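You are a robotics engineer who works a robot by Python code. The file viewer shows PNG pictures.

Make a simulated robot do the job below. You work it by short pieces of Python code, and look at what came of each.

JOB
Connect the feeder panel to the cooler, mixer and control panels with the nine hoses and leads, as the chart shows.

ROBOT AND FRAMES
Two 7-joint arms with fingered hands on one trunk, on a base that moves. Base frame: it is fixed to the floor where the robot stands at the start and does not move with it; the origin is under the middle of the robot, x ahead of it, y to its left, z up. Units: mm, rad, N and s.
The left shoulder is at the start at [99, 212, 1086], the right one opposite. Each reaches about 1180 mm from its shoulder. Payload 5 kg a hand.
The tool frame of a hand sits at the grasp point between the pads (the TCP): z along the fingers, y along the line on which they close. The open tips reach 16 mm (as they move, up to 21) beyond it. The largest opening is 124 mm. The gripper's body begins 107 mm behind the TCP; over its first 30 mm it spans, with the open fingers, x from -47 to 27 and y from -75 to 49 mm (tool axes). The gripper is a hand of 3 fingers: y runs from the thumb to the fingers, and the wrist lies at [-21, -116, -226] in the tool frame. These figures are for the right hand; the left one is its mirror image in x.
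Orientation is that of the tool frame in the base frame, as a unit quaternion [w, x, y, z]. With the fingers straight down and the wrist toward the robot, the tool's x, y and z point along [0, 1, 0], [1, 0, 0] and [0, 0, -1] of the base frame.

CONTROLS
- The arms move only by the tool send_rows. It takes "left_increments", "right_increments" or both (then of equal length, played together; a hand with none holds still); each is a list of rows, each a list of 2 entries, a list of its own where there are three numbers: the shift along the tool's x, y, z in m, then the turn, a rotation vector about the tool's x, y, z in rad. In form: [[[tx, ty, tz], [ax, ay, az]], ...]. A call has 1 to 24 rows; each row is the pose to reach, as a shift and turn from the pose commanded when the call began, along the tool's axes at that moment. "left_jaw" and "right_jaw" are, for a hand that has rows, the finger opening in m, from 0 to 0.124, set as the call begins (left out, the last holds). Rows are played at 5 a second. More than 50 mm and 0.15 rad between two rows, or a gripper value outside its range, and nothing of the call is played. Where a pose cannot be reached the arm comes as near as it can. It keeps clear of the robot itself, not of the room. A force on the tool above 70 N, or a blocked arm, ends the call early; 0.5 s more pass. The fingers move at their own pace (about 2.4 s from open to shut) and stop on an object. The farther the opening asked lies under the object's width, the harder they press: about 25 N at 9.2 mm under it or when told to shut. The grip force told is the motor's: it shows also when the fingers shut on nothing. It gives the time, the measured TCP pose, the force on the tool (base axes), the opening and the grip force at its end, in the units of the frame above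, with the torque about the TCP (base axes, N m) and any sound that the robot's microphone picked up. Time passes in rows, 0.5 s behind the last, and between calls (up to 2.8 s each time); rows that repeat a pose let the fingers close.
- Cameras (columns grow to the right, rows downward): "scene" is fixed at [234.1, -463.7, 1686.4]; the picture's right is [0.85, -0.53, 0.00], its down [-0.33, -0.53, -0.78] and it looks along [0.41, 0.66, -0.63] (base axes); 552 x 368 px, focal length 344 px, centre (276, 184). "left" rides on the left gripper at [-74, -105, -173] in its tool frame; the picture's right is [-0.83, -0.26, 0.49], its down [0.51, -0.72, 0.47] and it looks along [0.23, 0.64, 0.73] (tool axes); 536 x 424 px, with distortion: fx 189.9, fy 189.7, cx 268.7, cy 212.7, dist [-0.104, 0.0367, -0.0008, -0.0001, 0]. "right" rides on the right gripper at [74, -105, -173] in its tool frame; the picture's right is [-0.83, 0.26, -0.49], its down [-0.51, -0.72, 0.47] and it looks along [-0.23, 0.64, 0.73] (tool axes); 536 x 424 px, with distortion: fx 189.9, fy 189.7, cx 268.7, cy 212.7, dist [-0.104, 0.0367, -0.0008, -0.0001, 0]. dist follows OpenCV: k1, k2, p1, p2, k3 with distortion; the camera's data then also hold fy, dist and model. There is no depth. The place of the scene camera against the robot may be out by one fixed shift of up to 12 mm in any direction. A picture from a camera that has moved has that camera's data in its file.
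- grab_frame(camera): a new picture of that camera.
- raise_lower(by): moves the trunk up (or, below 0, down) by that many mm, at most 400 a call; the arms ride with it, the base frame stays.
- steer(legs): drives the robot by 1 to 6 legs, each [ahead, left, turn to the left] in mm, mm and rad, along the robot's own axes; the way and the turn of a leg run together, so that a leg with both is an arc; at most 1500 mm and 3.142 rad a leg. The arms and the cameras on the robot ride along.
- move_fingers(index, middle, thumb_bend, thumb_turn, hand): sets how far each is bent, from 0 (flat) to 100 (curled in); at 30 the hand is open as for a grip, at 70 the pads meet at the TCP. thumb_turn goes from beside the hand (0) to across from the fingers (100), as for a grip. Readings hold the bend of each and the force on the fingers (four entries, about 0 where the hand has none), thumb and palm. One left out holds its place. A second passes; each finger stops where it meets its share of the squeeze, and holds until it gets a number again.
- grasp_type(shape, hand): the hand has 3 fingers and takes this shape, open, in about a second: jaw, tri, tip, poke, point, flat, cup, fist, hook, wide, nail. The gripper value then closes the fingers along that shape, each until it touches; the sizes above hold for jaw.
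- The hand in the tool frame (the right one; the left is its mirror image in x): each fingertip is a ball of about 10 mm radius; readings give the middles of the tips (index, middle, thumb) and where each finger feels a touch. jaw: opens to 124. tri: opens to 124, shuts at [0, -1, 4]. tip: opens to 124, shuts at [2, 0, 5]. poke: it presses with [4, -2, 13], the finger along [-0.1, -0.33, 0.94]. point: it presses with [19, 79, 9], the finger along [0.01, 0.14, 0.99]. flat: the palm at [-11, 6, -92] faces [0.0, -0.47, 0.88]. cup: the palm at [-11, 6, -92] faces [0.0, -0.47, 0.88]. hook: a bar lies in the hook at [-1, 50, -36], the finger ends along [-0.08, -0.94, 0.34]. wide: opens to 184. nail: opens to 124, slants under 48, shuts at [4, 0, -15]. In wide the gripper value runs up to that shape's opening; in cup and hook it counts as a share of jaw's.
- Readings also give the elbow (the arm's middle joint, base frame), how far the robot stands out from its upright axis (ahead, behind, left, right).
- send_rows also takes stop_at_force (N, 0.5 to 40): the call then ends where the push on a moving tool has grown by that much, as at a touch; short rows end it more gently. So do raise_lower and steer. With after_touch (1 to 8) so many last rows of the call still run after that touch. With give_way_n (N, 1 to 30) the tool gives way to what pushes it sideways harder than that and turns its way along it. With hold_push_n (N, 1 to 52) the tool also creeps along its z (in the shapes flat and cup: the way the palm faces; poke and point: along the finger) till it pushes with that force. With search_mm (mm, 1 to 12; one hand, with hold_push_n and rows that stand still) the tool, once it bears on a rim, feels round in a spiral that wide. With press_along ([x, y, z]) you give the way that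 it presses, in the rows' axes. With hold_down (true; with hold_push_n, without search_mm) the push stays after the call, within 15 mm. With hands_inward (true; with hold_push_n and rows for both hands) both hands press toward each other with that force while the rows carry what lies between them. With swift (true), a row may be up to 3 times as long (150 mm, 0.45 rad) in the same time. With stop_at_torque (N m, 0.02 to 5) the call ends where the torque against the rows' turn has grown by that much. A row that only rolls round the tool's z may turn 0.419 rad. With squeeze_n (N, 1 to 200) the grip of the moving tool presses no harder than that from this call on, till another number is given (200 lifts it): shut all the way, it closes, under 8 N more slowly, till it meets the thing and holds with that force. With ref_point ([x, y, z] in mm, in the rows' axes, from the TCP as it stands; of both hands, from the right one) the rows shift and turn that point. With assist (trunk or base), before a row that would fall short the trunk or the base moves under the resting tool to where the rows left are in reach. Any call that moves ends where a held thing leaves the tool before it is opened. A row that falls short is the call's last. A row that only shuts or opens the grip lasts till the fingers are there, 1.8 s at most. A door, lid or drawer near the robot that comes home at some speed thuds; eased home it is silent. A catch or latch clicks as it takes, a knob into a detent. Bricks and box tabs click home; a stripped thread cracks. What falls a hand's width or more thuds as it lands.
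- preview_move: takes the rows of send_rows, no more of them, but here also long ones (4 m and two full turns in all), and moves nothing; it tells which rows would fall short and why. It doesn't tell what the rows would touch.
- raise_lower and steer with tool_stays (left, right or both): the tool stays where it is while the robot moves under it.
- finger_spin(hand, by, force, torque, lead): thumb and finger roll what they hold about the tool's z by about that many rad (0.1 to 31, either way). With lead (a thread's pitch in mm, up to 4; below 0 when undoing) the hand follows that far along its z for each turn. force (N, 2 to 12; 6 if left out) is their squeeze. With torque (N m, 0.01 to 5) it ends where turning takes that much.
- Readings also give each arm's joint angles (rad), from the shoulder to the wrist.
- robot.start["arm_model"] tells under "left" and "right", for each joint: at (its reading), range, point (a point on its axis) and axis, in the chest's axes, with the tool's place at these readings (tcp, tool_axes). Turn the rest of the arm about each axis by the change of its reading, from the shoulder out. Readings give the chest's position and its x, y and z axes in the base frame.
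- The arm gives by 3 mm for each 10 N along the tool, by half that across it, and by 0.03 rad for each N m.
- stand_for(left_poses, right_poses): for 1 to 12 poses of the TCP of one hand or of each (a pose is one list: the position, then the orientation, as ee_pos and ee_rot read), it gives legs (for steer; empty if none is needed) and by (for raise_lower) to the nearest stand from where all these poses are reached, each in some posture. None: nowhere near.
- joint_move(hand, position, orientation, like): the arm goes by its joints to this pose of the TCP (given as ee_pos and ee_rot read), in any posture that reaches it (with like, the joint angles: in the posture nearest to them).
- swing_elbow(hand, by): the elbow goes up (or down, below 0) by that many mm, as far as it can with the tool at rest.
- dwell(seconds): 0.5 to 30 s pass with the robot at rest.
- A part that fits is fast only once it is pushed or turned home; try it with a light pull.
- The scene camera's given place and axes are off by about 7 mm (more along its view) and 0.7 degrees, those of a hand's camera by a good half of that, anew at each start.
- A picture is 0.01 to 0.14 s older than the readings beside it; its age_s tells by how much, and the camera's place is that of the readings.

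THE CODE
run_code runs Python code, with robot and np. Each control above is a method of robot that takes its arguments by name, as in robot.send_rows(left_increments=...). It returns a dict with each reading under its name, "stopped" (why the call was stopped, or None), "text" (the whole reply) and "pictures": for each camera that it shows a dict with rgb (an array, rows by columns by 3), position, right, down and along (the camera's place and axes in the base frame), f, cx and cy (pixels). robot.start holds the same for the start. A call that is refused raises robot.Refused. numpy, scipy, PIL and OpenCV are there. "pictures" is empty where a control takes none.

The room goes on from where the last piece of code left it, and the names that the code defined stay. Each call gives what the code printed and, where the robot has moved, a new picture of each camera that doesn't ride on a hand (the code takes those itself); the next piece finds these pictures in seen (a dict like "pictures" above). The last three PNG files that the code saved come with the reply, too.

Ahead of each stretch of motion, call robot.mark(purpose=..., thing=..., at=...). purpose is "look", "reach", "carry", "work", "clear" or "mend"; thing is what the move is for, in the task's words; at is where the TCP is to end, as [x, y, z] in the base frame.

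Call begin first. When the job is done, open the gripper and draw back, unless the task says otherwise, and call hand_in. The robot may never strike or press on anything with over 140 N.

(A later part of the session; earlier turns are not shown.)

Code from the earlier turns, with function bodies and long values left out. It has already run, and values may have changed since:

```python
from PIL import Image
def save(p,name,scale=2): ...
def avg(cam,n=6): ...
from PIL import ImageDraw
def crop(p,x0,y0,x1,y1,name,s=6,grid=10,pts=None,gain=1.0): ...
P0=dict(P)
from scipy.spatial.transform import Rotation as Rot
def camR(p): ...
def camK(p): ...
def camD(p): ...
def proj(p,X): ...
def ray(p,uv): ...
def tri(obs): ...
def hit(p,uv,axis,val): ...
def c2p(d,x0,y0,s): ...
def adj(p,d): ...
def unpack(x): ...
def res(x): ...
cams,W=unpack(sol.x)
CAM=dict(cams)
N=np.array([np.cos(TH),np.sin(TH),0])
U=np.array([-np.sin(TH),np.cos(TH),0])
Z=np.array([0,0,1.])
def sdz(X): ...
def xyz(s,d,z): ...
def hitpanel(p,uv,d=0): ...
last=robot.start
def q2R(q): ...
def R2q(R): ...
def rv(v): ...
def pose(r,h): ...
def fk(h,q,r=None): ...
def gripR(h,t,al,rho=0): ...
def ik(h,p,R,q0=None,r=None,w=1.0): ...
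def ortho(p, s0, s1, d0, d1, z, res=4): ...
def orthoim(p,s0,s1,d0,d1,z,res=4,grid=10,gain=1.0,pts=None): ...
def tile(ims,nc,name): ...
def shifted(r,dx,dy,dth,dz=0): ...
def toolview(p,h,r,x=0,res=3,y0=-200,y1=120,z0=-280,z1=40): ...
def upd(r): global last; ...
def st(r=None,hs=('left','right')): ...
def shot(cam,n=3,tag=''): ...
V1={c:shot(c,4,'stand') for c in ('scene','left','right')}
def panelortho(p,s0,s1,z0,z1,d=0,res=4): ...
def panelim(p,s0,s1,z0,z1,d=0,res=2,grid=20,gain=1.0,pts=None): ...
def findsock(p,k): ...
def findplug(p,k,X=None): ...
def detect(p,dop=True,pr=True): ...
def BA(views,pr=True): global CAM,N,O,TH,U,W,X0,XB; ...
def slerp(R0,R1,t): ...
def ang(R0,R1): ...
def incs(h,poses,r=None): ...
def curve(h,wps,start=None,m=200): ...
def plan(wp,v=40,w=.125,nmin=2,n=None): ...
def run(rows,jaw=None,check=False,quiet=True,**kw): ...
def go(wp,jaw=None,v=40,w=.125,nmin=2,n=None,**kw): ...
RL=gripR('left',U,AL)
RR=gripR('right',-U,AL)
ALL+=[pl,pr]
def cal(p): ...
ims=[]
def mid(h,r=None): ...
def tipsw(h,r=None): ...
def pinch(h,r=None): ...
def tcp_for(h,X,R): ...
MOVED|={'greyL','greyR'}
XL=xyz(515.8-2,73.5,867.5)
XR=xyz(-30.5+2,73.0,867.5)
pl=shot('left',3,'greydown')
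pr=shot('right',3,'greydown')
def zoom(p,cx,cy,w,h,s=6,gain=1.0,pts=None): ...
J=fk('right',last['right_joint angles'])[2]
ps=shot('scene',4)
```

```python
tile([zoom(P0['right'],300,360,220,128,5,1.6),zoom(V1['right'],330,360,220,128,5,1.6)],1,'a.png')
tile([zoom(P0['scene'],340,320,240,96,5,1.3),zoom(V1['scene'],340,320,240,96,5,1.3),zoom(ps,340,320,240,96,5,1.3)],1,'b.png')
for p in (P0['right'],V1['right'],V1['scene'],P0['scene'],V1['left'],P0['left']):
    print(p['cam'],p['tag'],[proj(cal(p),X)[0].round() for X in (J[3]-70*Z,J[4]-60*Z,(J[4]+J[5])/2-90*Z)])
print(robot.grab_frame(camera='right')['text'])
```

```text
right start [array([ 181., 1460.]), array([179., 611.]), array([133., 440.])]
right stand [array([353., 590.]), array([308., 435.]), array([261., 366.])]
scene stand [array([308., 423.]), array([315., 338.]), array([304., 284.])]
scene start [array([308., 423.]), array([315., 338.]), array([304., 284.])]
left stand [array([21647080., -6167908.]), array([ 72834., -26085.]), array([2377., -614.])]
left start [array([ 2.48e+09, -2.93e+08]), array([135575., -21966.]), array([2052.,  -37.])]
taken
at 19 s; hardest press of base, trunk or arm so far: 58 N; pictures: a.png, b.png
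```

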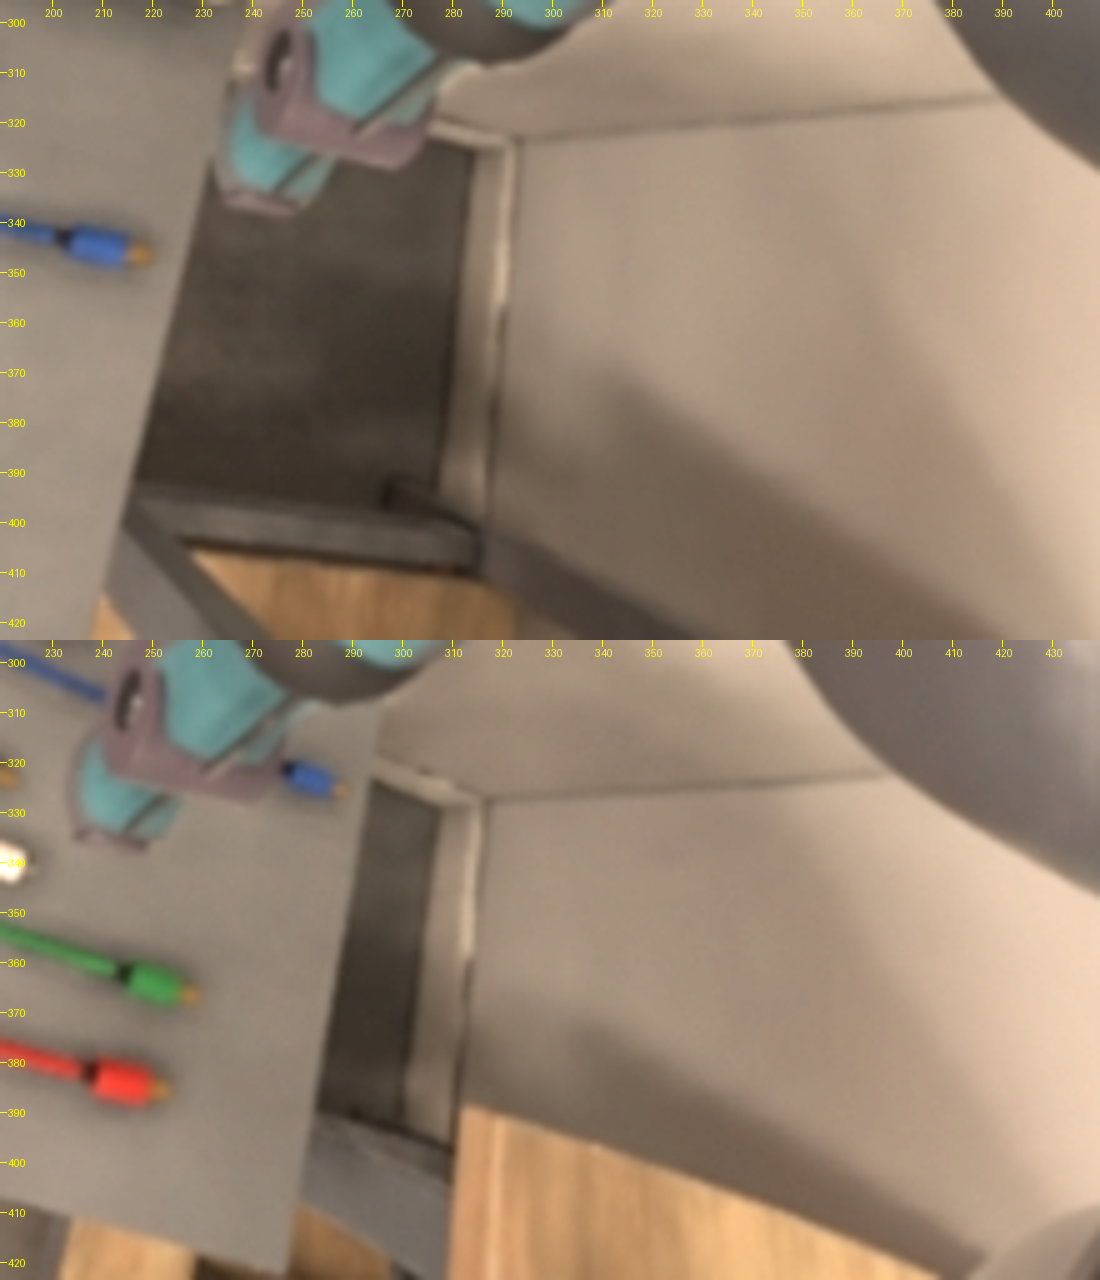

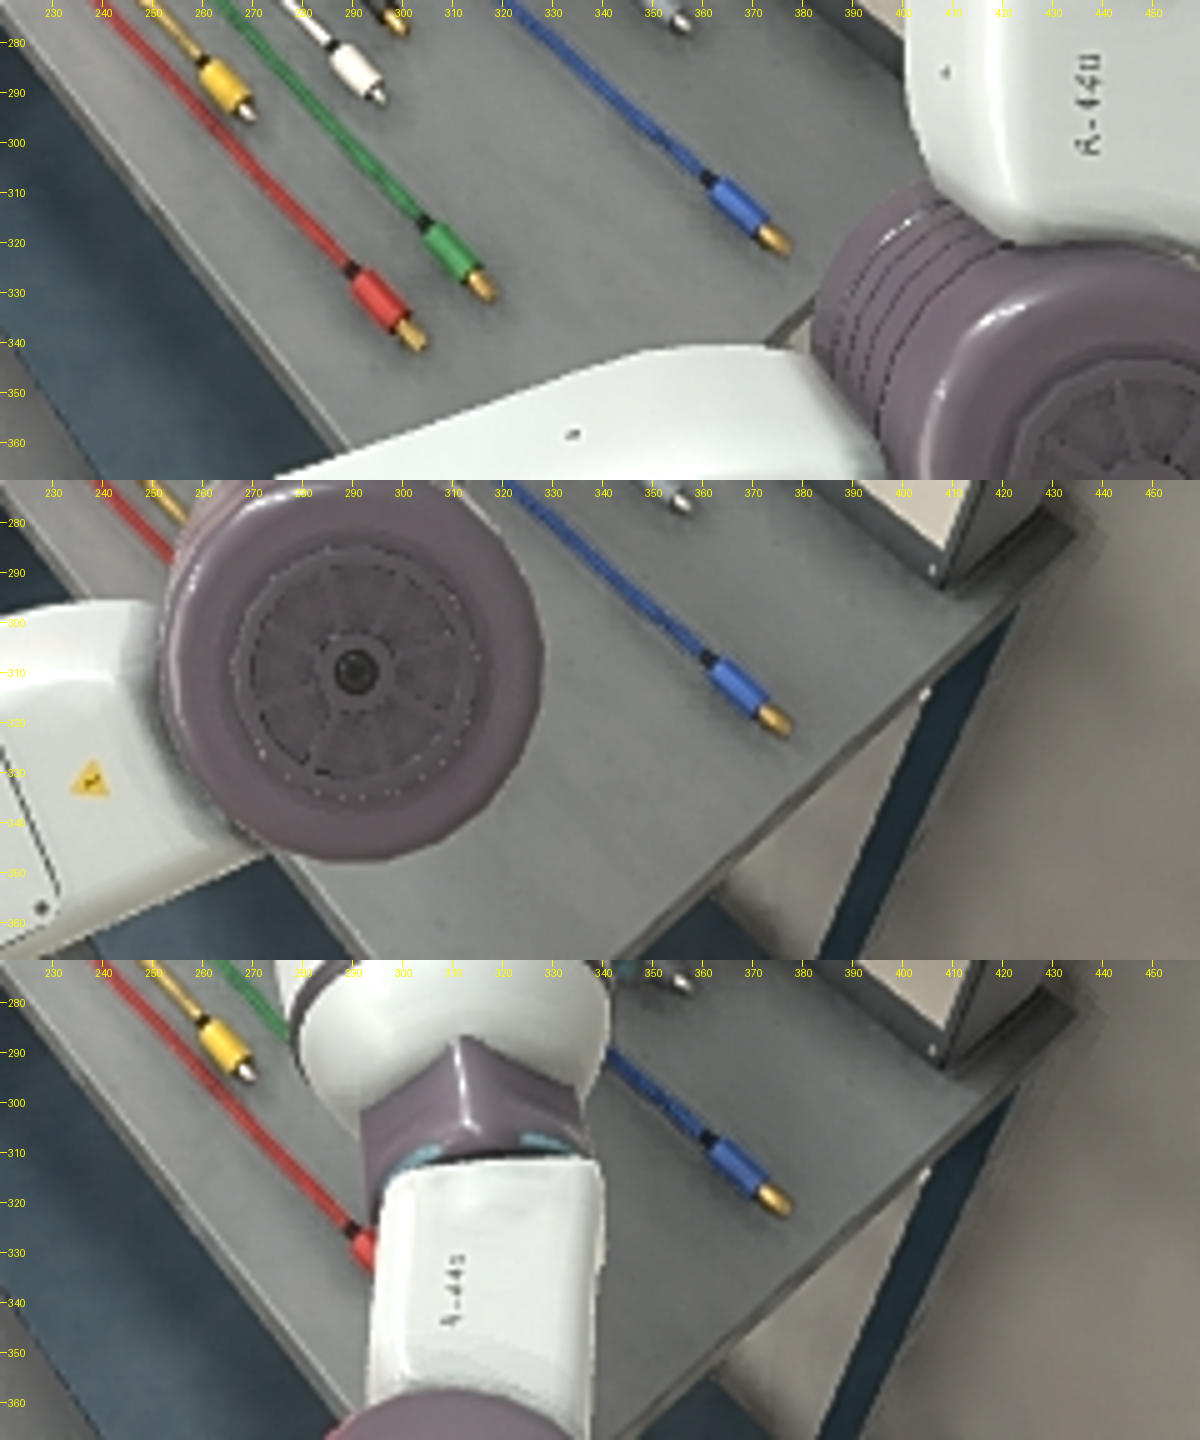

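```python
q=cal(V1['right']);q0=cal(P0['right'])
for z in (900,950,1000,1030):
    print(z,'corner',sdz(hit(q,(311.5,388.5),2,z)).round(),'edge',sdz(hit(q,(309,423),2,z)).round(),'far edge',sdz(hit(q,(408,422),2,z)).round())
X,e=tri([(q,(317,327.5)),(q0,(293,323.5))]);print('room corner',X,sdz(X),e)
for z in (0,100,200,300,500,700): print(z,sdz(hit(q0,(215,395),2,z)).round(),sdz(hit(q0,(268,392),2,z)).round(),sdz(hit(q0,(286,405),2,z)).round(),sdz(hit(q,(283,395),2,z)).round())
# left side: second table
ql=cal(V1['left']);qs=cal(P0['scene'])
X,e=tri([(ql,(283,229)),(qs,(215,155))]);print('left table corner',sdz(X),e)
for uv in ((283,229),(338,367)): print(sdz(hit(ql,uv,2,X[2])))
```

```text
900 corner [-267.  282.  900.] edge [-269.  352.  900.] far edge [-702.  277.  900.]
950 corner [-224.  281.  950.] edge [-225.  345.  950.] far edge [-620.  277.  950.]
1000 corner [-181.  281. 1000.] edge [-182.  339. 1000.] far edge [-538.  277. 1000.]
1030 corner [-155.  281. 1030.] edge [-156.  335. 1030.] far edge [-489.  277. 1030.]
room corner [1018.79 -917.07  120.15] [-933.72 -110.81  120.15] [array([0., 0.]), array([-0., -0.])]
0 [-500.  382.    0.] [-867.  334.    0.] [-1024.   389.     0.] [-799.  374.    0.]
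100 [-465.  365.  100.] [-806.  320.  100.] [-953.  371.  100.] [-729.  367.  100.]
200 [-430.  348.  200.] [-746.  307.  200.] [-882.  354.  200.] [-660.  361.  200.]
300 [-395.  331.  300.] [-686.  293.  300.] [-811.  336.  300.] [-590.  354.  300.]
500 [-325.  297.  500.] [-566.  265.  500.] [-669.  301.  500.] [-451.  341.  500.]
700 [-254.  263.  700.] [-445.  238.  700.] [-527.  266.  700.] [-312.  327.  700.]
left table corner [773.58  68.97 844.35] [array([-0.1, -0.2]), array([-0.1,  0.1])]
[773.45  69.97 844.35]
[775.29 472.87 844.35]
at 19 s; hardest press of base, trunk or arm so far: 58 N; pictures: none, as the robot has not moved
```

```python
def st(r=None,hs=('left','right')):
    r=r or last
    print('t',r['t'],'stopped:',r['stopped'])
    for h in hs:
        p,R=pose(r,h)
        print(h,'pinch',sdz(pinch(h,r)).round(1),'F(s,d,z)',np.round([np.dot(r[h+'_wrist_force'],v) for v in (U,-N,Z)],1),'gap',r[h+'_finger_gap'],'grip',r[h+'_grasp_force'],'tips',r[h+'_fingertips'][0],r[h+'_fingertips'][2],'ff',r[h+'_finger forces'],'elbow',sdz(r[h+'_elbow']).round(),'q',r[h+'_joint angles'])
def extra(r):
    e=[l for l in r['text'].split('\n') if not l.startswith(('left_','right_','t:','trunk travel','robot x','stands out','chest ','left joints allow','right joints allow','hardest press of base, trunk or arm so far: 58'))]
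    if e: print('>>',' | '.join(e))
robot.mark(purpose='mend',thing='right elbow off the side stand',at=last['right_ee_pos'])
r=upd(robot.swing_elbow(hand='right',by=120));extra(r);st()
print(sdz(tipsw('left')),sdz(tipsw('right')))
```

```text
>> the right forearm leant on something, up to 34 N
t 20.7 stopped: None
left pinch [513.6  73.3 862.8] F(s,d,z) [-0.5 -0.6  1.5] gap 26.1 grip 0.1 tips [-2.3, 22.5, 4.5] [0.1, -24.4, 2.6] ff [0.1, 0.0, 0.0, 0.0, 0.1, 0.0] elbow [720. 487. 983.] q [1.894, 0.714, -1.182, 1.681, 0.494, -1.689, 0.546]
right pinch [-28.8  71.7 868.2] F(s,d,z) [ 0.3 -1.1  0.6] gap 27.8 grip 0.0 tips [1.7, 21.7, 4.8] [0.5, -24.5, 3.4] ff [0.0, 0.0, 0.0, 0.0, 0.0, 0.1] elbow [-240.  459. 1202.] q [2.525, 0.609, -2.065, 1.669, 0.941, -1.386, 0.977]
[[513.2   49.87 861.22]
 [513.93  96.76 864.3 ]] [[-28.77  48.64 867.29]
 [-28.92  94.85 869.12]]
at 21 s; hardest press of base, trunk or arm so far: 58 N; pictures: scene
```

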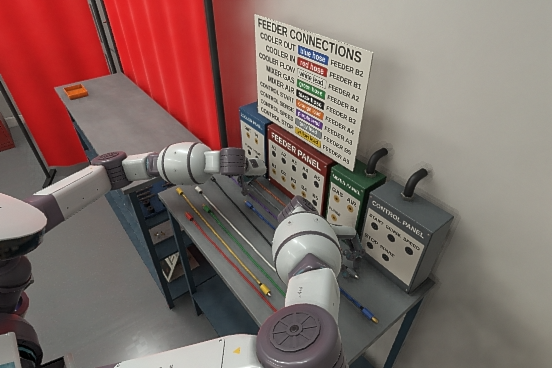

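```python
def run(rows,jaw=None,check=False,**kw):
    n=len(next(iter(rows.values())))
    for i in range(0,n,24):
        a={h+'_increments':incs(h,rows[h][i:i+24]) for h in rows}
        if check:
            for h in rows:
                t=robot.preview_move(**{h+'_increments':a[h+'_increments']})['text']
                if not t.startswith('every row'): print(h,t);raise RuntimeError('not in reach')
        for h in (jaw or {}): a[h+'_jaw']=jaw[h]/1000
        r=upd(robot.send_rows(**a,**kw));extra(r)
        if r['stopped']: break
    return r
def hold(jaw,n=1,**kw):
    a={}
    for h in jaw: a[h+'_increments']=[[[0,0,0],[0,0,0]]]*n;a[h+'_jaw']=jaw[h]/1000
    r=upd(robot.send_rows(**a,**kw));extra(r);return r
XR=xyz(-28.7,73.2,863.0)
robot.mark(purpose='reach',thing='grey lead plugs',at=list(tcp_for('right',XR,RR).round(1)))
go({'right':[(tcp_for('right',XR,RR),RR)]},n=4,stop_at_force=2.5);st(hs=['right']);print(sdz(tipsw('right')))
hold({'left':0,'right':0},n=4);st()
print(sdz(tipsw('left')),sdz(tipsw('right')))
print([l for l in last['text'].split('\n') if 'touch' in l])
pl=shot('left',3,'greygrip');pr=shot('right',3,'greygrip')
tile([zoom(pl,270,250,90,90,8,1.4,proj(cal(pl),tipsw('left'))),zoom(pr,270,250,90,90,8,1.7,proj(cal(pr),tipsw('right')))],2,'a.png')
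```

```text
t 21.8 stopped: None
right pinch [-27.9  73.7 863.5] F(s,d,z) [0.  0.4 0.2] gap 27.8 grip 0.0 tips [1.7, 21.7, 4.8] [0.5, -24.5, 3.4] ff [0.0, 0.0, 0.1, 0.0, 0.1, 0.0] elbow [-239.  461. 1197.] q [2.517, 0.611, -2.065, 1.672, 0.934, -1.386, 0.984]
[[-27.86  50.56 862.59]
 [-28.02  96.76 864.42]]
t 24.1 stopped: None
left pinch [514.5  69.9 869.2] F(s,d,z) [ 0.3 -1.1  8.4] gap 6.9 grip 5.0 tips [-2.9, 10.4, 4.0] [4.3, -7.2, 0.5] ff [2.4, 0.1, 0.1, 0.0, 8.4, 0.0] elbow [718. 486. 984.] q [1.897, 0.712, -1.18, 1.681, 0.494, -1.691, 0.545]
right pinch [-27.8  73.6 865.2] F(s,d,z) [1.  0.8 2.6] gap 7.7 grip 25.0 tips [3.4, 11.0, 5.1] [-1.7, -11.7, 1.6] ff [20.5, 0.0, 0.0, 0.0, 20.8, 0.0] elbow [-239.  461. 1197.] q [2.517, 0.611, -2.065, 1.672, 0.934, -1.388, 0.984]
[[512.59  61.11 865.69]
 [516.45  78.74 872.63]] [[-26.73  62.27 862.29]
 [-28.91  84.98 868.04]]
['left_touch: [[-3.0, 2.6, 7.5], -, [0.3, -5.8, 7.0]]', 'right_touch: [[3.2, 4.6, 6.0], -, [0.7, -6.8, 4.6]]']
at 24 s; hardest press of base, trunk or arm so far: 58 N; pictures: scene, a.png
```

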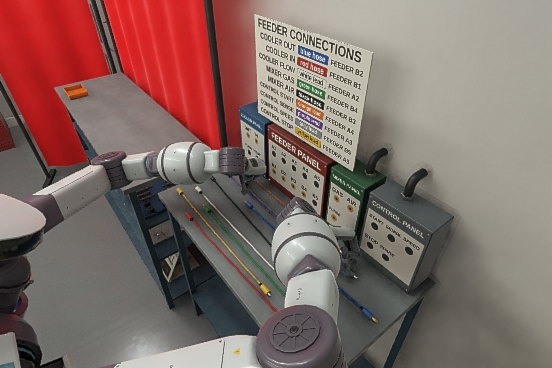

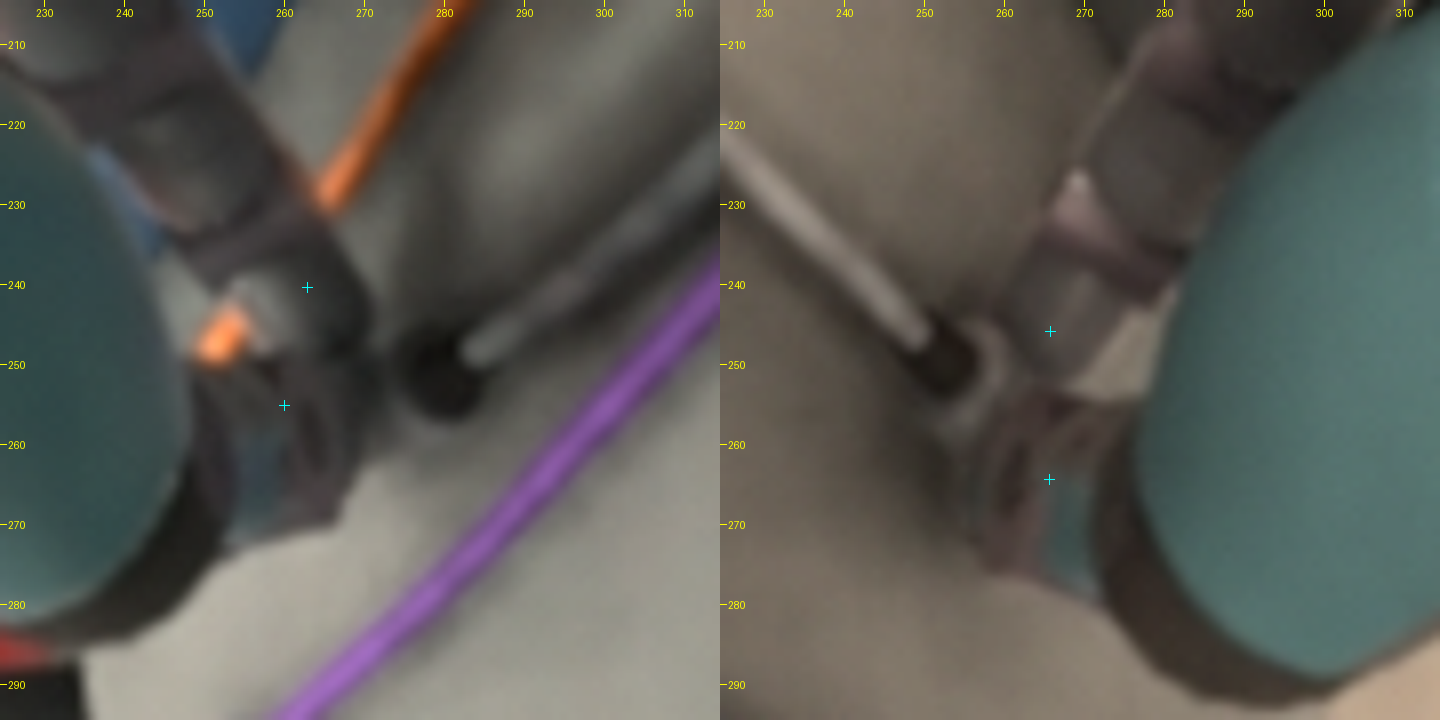

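```python
def touch(h): print([l for l in last['text'].split('\n') if l.startswith(h+'_touch')])
ps=shot('scene',4)
pL,_=pose(last,'left');pR,_=pose(last,'right')
robot.mark(purpose='mend',thing='grey lead plug, left grip missed',at=list((pL+22*Z).round(1)))
go({'left':[(pL+22*Z,RL)],'right':[(pR+14*Z,RR)]},jaw={'left':30},n=5);st();touch('right')
ps2=shot('scene',4);pl=shot('left',3);pr=shot('right',3)
tile([zoom(pl,270,250,90,90,7,1.4,proj(cal(pl),tipsw('left'))),zoom(pr,270,250,90,90,7,1.7,proj(cal(pr),tipsw('right'))),zoom(ps,350,262,50,50,12,1.5),zoom(ps2,350,262,50,50,12,1.5,proj(cal(ps2),tipsw('right')))],2,'a.png')
```

```text
t 25.8 stopped: None
left pinch [514.2  71.  884.7] F(s,d,z) [-1.1 -0.4 -0.4] gap 29.2 grip 0.0 tips [-0.7, 24.8, 6.0] [-0.6, -25.9, 2.7] ff [0.0, 0.1, 0.0, 0.0, 0.1, 0.0] elbow [720. 484. 996.] q [1.906, 0.712, -1.169, 1.679, 0.506, -1.698, 0.524]
right pinch [-27.1  72.7 876.3] F(s,d,z) [ 0.6  0.7 -0.2] gap 7.5 grip 11.5 tips [3.5, 12.2, 5.1] [2.0, -13.5, 2.8] ff [8.4, 0.0, 0.1, 0.0, 8.7, 0.0] elbow [-239.  459. 1208.] q [2.52, 0.609, -2.059, 1.667, 0.944, -1.395, 0.967]
['right_touch: [[5.4, 4.8, 5.4], -, [4.3, -7.3, 6.1]]']
at 26 s; hardest press of base, trunk or arm so far: 58 N; pictures: scene, a.png
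```

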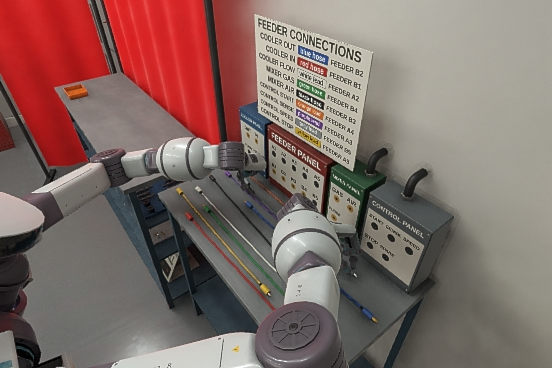

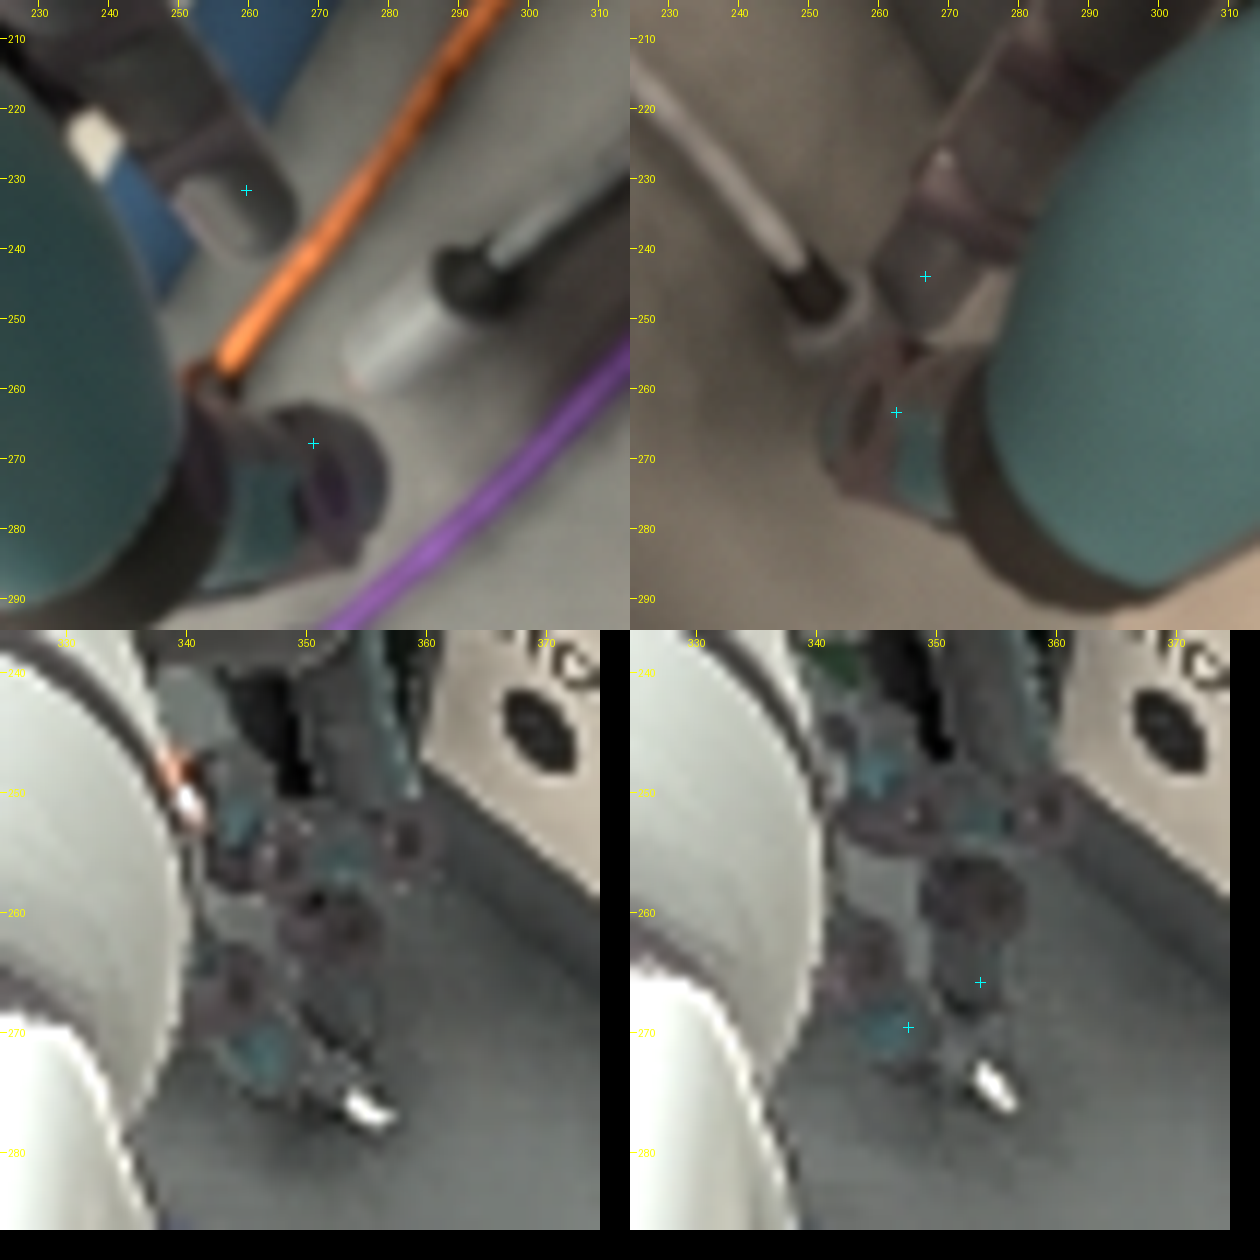

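```python
RL=gripR('left',U,25)
pL,_=pose(last,'left')
robot.mark(purpose='mend',thing='grey lead plug, new grip with nails',at=list(xyz(514,100,905).round(1)))
go({'left':[(xyz(514,100,905),RL)]},v=20)
r=upd(robot.grasp_type(shape='nail',hand='left'));extra(r);st(hs=['left'])
robot.mark(purpose='reach',thing='grey lead plug',at=list(xyz(514,80,885).round(1)))
go({'left':[(xyz(514,80,885),RL)]},jaw={'left':26},n=10);st(hs=['left']);print(last['left_bend'])
pl=shot('left',4);ps=shot('scene',4)
tile([zoom(pl,270,240,110,110,6,1.4,proj(cal(pl),tipsw('left'))),orthoim(cal(pl),470,560,40,120,860,res=7,gain=1.3),zoom(ps,250,175,55,55,12,1.5,proj(cal(ps),tipsw('left')))],3,'a.png')
```

```text
t 28.0 stopped: None
left pinch [516.1 101.6 903. ] F(s,d,z) [-0.4  1.   0.3] gap 115.6 grip 0.0 tips [-0.5, 69.7, 3.2] [0.1, -71.0, 3.4] ff [0.1, 0.0, 0.0, 0.0, 0.0, 0.0] elbow [748. 506. 992.] q [1.868, 0.784, -1.061, 1.772, 0.627, -1.688, 0.579]
t 30.8 stopped: None
left pinch [503.6  80.7 897.5] F(s,d,z) [0.5 0.3 0. ] gap 26.2 grip 0.0 tips [-3.4, 22.5, -13.2] [-3.4, -23.7, -17.3] ff [0.1, 0.1, 0.0, 0.1, 0.1, 0.0] elbow [736. 502. 980.] q [1.848, 0.756, -1.065, 1.707, 0.606, -1.637, 0.571]
[72.0, 93.0, 50.0, 100.0]
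at 31 s; hardest press of base, trunk or arm so far: 58 N; pictures: scene, a.png
```

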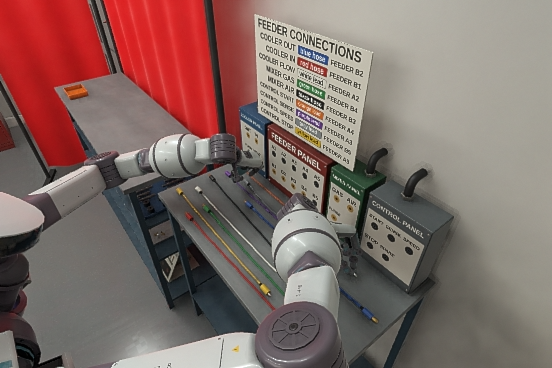

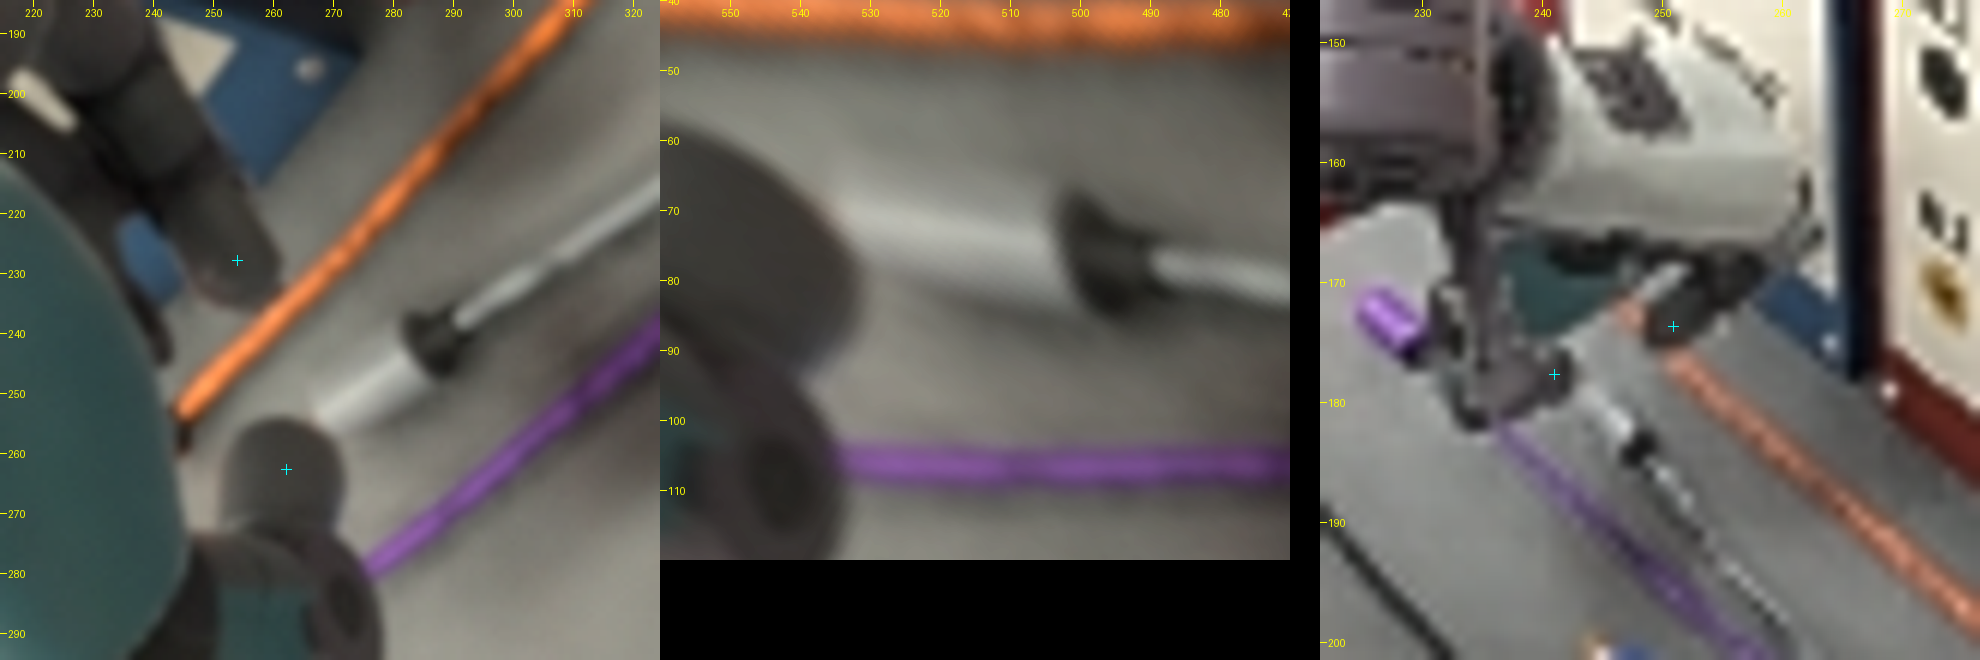

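```python
def plugwire(c,t,hose=False):
    t=np.array(t,float);t/=np.linalg.norm(t);a=np.cross(t,Z);a/=np.linalg.norm(a);b=np.cross(a,t);ph=np.linspace(0,2*np.pi,25);out=[]
    for x,r_ in ((15,8),(-15,8),(-25,4),(15+(15 if hose else 11),3.7 if hose else 2.7)):
        out.append(c+x*t+r_*(np.cos(ph)[:,None]*a+np.sin(ph)[:,None]*b))
    return out
def overlay(p,cx,cy,w,s,wires,gain=1.3,pts=None,h=None):
    h=h or w;x0=max(0,int(cx-w/2));y0=max(0,int(cy-h/2));im=zoom(p,x0+w/2,y0+h/2,w,h,s,gain,pts);d=ImageDraw.Draw(im);q=cal(p)
    for wv in wires:
        uv=(proj(q,wv)-[x0-.5,y0-.5])*s;d.line([tuple(v) for v in uv],fill=(255,0,255),width=1)
    return im
c=xyz(514.5,74.8,860);t=U*np.cos(.15)+N*np.sin(.15)
uv=proj(cal(pl),c)[0];uv2=proj(cal(ps),c)[0]
tile([toolview(cal(ps),'left',last,x=-3,res=4,y0=-100,y1=80,z0=-140,z1=40),overlay(pl,*uv,50,14,plugwire(c,t))],2,'a.png')
```

```text
at 31 s; hardest press of base, trunk or arm so far: 58 N; pictures: a.png
```

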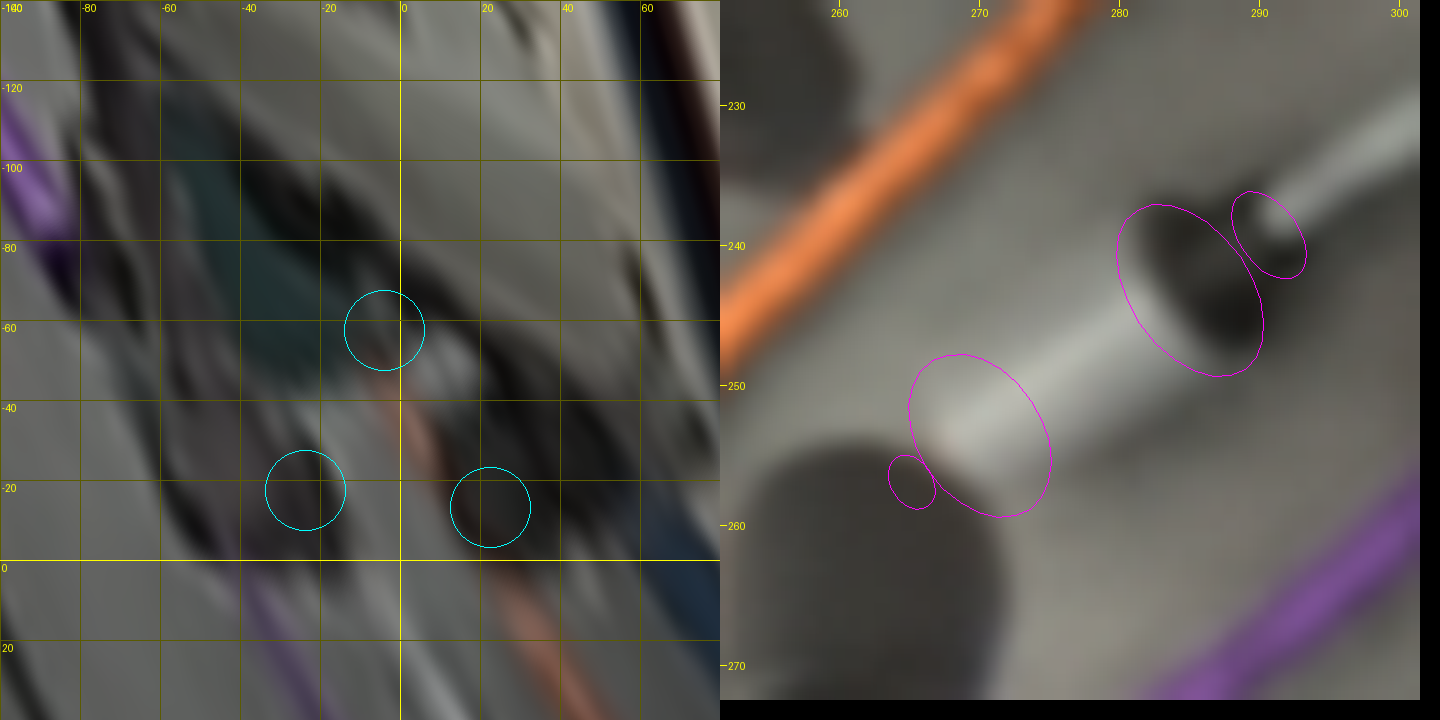

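```python
c=xyz(513.5,74.6,860);t=U*np.cos(.12)+N*np.sin(.12);RL=gripR('left',t,25)
X=c-2*t
robot.mark(purpose='reach',thing='grey lead plug',at=list(tcp_for('left',X,RL).round(1)))
go({'left':[(tcp_for('left',X+20*Z,RL),RL),(tcp_for('left',X+10*Z,RL),RL)]},v=15);st(hs=['left'])
go({'left':[(tcp_for('left',X-5*Z,RL),RL)]},n=8,stop_at_force=3);st(hs=['left']);touch('left');print(sdz(tipsw('left')))
def down(h): return [float(v) for v in pose(last,h)[1].T@(-Z)]
pl0=shot('left',2)
hold({'left':0},n=6,squeeze_n=5,hold_push_n=3,press_along=down('left'));st(hs=['left']);touch('left');print(sdz(tipsw('left')))
pl=shot('left',3)
tile([zoom(p,265,245,80,80,8,1.5,proj(cal(p),tipsw('left',p['read']))) for p in (pl0,pl)],2,'a.png')
```

```text
t 31.9 stopped: None
left pinch [511.8  74.9 869.5] F(s,d,z) [ 0.4 -0.2 -1. ] gap 26.4 grip 0.1 tips [-4.9, 22.8, -14.4] [-3.4, -23.7, -17.3] ff [0.1, 0.0, 0.1, 0.0, 0.0, 0.0] elbow [749. 516. 973.] q [1.822, 0.794, -1.086, 1.709, 0.63, -1.51, 0.49]
>> stopped in row 6 (left hand): the force on the tool changed by as much as was asked; the commanded pose now lies on the row's line, as far along as the tool got
t 33.6 stopped: stopped in row 6 (left hand): the force on the tool changed by as much as was asked; the commanded pose now lies on the row's line, as far along as the tool got
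left pinch [510.5  75.6 862.5] F(s,d,z) [ 0.7 -1.1  0.8] gap 26.1 grip 0.0 tips [-4.9, 22.8, -14.4] [-2.4, -24.1, -16.3] ff [0.0, 0.0, 0.0, 0.0, 0.1, 0.0] elbow [752. 518. 972.] q [1.812, 0.794, -1.084, 1.707, 0.623, -1.503, 0.492]
[]
[[507.03  52.42 861.07]
 [513.98  98.83 863.91]]
t 36.4 stopped: None
left pinch [510.3  77.3 861.9] F(s,d,z) [-0.6  0.4  3. ] gap 6.7 grip 5.7 tips [-6.4, 12.3, -13.6] [-1.7, -17.8, -16.4] ff [7.6, 0.0, 0.0, 0.0, 6.6, 0.1] elbow [749. 517. 972.] q [1.81, 0.794, -1.084, 1.705, 0.623, -1.501, 0.492]
['left_touch: [[-4.0, 5.4, -7.6], -, [0.1, -9.5, -9.2]]']
[[506.98  62.51 859.62]
 [513.57  92.05 864.15]]
at 36 s; hardest press of base, trunk or arm so far: 58 N; pictures: scene, a.png
```

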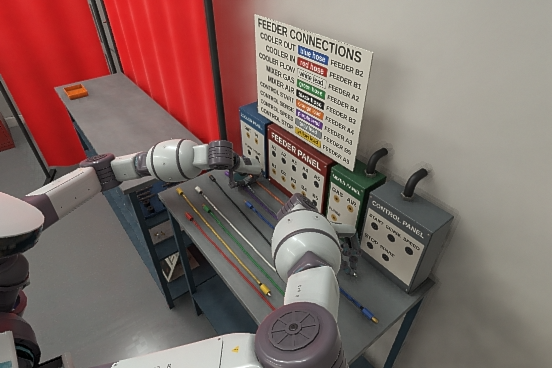

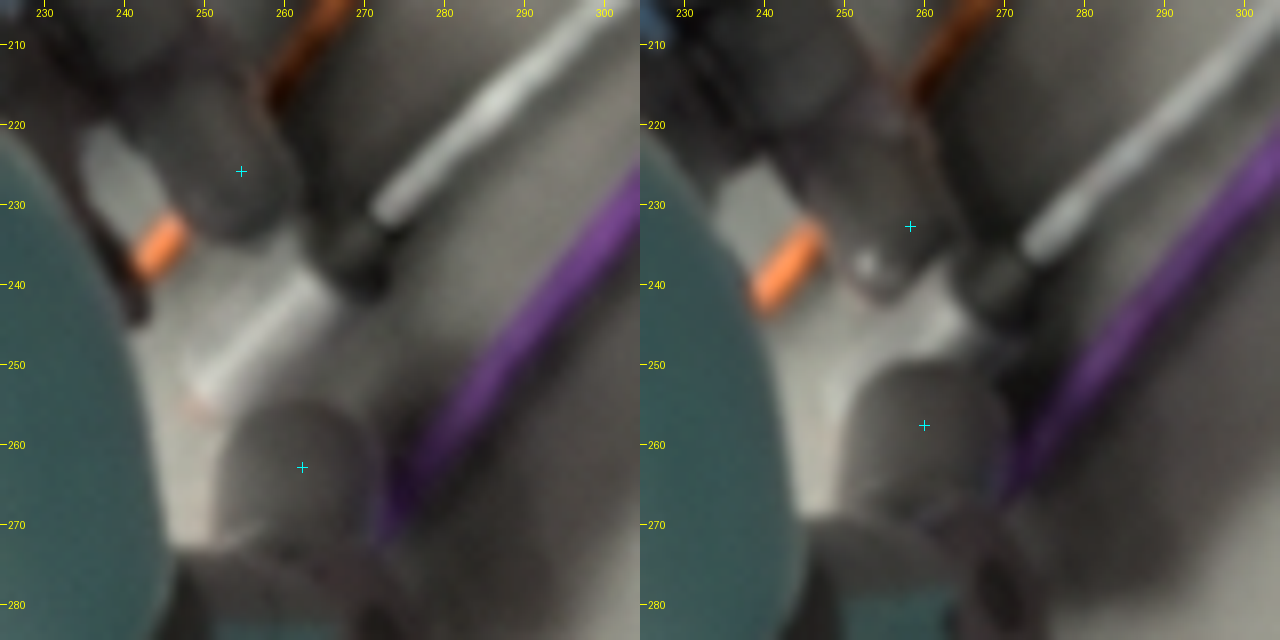

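```python
pL,_=pose(last,'left')
robot.mark(purpose='carry',thing='grey lead',at=list((pL+24*Z).round(1)))
go({'left':[(pL+24*Z,RL)]},jaw={'left':0},n=5,squeeze_n=12);st();touch('left');touch('right')
pl=shot('left',4);ps=shot('scene',4);pr=shot('right',4)
tile([zoom(pl,265,245,80,80,8,1.5,proj(cal(pl),tipsw('left'))),zoom(ps,245,178,40,40,16,1.5,proj(cal(ps),tipsw('left'))),zoom(pr,265,245,80,80,8,1.5,proj(cal(pr),tipsw('right')))],3,'a.png')
```

```text
t 37.8 stopped: None
left pinch [511.1  76.6 886.1] F(s,d,z) [-0.1  0.7  0.1] gap 5.9 grip 5.4 tips [-6.4, 12.3, -13.6] [-1.5, -16.5, -16.3] ff [7.1, 0.0, 0.0, 0.0, 6.9, 0.0] elbow [751. 513. 980.] q [1.834, 0.792, -1.066, 1.707, 0.644, -1.525, 0.466]
right pinch [-27.3  73.5 877.4] F(s,d,z) [-0.  -0.4  1.2] gap 8.8 grip 11.4 tips [2.9, 10.8, 5.1] [0.9, -13.6, 1.6] ff [8.4, 0.0, 0.0, 0.0, 7.9, 0.1] elbow [-239.  460. 1208.] q [2.522, 0.609, -2.059, 1.667, 0.944, -1.395, 0.965]
['left_touch: [[-2.2, 4.1, -8.6], -, [0.7, -10.3, -9.5]]']
['right_touch: [[3.2, 5.2, 5.6], -, [2.9, -7.7, 6.5]]']
at 38 s; hardest press of base, trunk or arm so far: 58 N; pictures: scene, a.png
```

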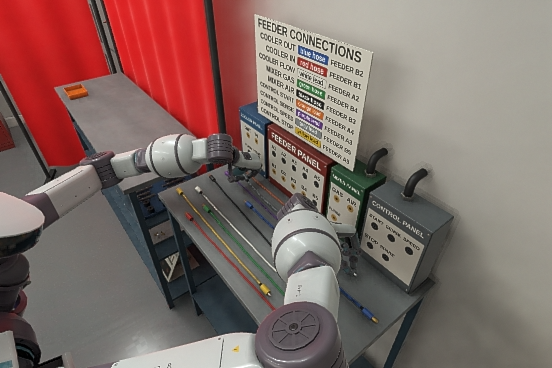

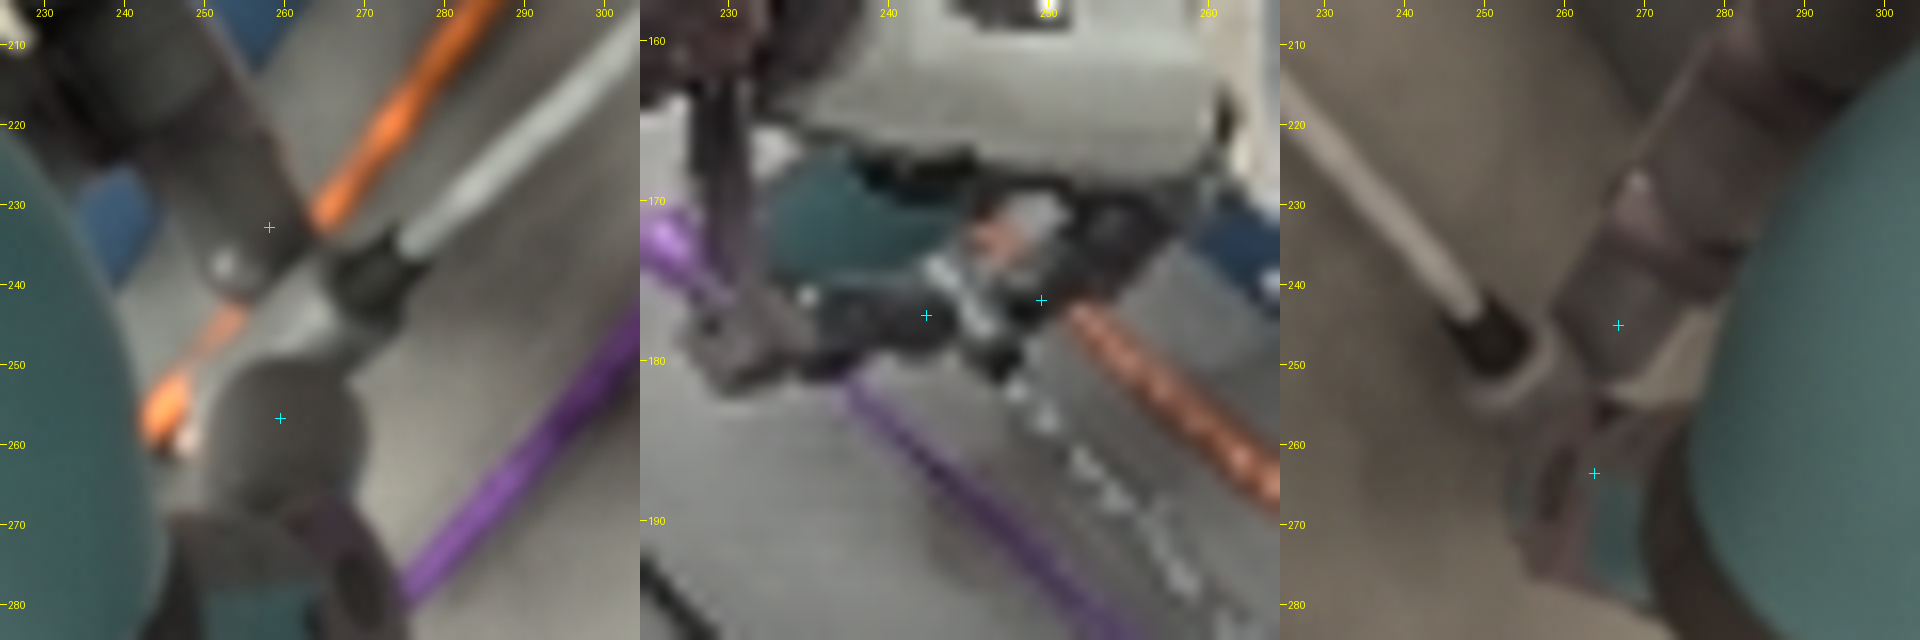

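```python
pR,_=pose(last,'right')
robot.mark(purpose='mend',thing='grey lead plug, deeper right grip',at=list((pR-18*Z).round(1)))
go({'right':[(pR-20*Z,RR)]},n=8,stop_at_force=2.5);st(hs=['right']);touch('right')
hold({'right':23},n=3);st(hs=['right'])
pR,_=pose(last,'right');RR=gripR('right',-U,35,3)
X=pinch('right');X=xyz(sdz(X)[0],sdz(X)[1],854)
go({'right':[(tcp_for('right',X,RR),RR)]},n=6,stop_at_force=3);st(hs=['right']);touch('right');print(sdz(tipsw('right')))
pr=shot('right',4)
c=xyz(-29,73.5,858)
tile([overlay(pr,262,252,60,12,plugwire(c,-U),1.8,proj(cal(pr),tipsw('right')))],1,'a.png')
```

```text
>> stopped in row 7 (right hand): the force on the tool changed by as much as was asked; the commanded pose now lies on the row's line, as far along as the tool got
t 39.6 stopped: stopped in row 7 (right hand): the force on the tool changed by as much as was asked; the commanded pose now lies on the row's line, as far along as the tool got
right pinch [-28.2  72.9 866.3] F(s,d,z) [ 1.  -0.5  0.4] gap 7.1 grip 16.0 tips [3.7, 11.7, 4.9] [-0.2, -12.0, 3.1] ff [12.4, 0.0, 0.0, 0.0, 12.2, 0.0] elbow [-239.  457. 1200.] q [2.503, 0.609, -2.056, 1.665, 0.929, -1.393, 0.976]
['right_touch: [[5.0, 5.1, 7.0], -, [1.7, -6.1, 5.6]]']
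t 41.5 stopped: None
right pinch [-28.2  73.4 865.4] F(s,d,z) [-1.   0.3  1.1] gap 23.0 grip 0.1 tips [2.4, 20.4, 5.1] [0.7, -21.3, 4.4] ff [0.1, 0.0, 0.0, 0.0, 0.1, 0.0] elbow [-239.  457. 1198.] q [2.503, 0.611, -2.058, 1.667, 0.929, -1.393, 0.976]
>> stopped in row 5 (right hand): the force on the tool changed by as much as was asked; the commanded pose now lies on the row's line, as far along as the tool got
t 42.9 stopped: stopped in row 5 (right hand): the force on the tool changed by as much as was asked; the commanded pose now lies on the row's line, as far along as the tool got
right pinch [-27.3  73.4 860.9] F(s,d,z) [ 0.5  0.1 -0.1] gap 23.3 grip 0.0 tips [2.4, 20.4, 5.1] [0.1, -22.1, 3.2] ff [0.1, 0.0, 0.0, 0.0, 0.6, 0.1] elbow [-245.  461. 1195.] q [2.496, 0.618, -2.056, 1.686, 0.888, -1.393, 1.011]
['right_touch: [-, -, [3.6, -27.0, 15.8]]']
[[-26.9   52.15 860.04]
 [-27.74  94.72 861.68]]
at 43 s; hardest press of base, trunk or arm so far: 58 N; pictures: scene, a.png
```

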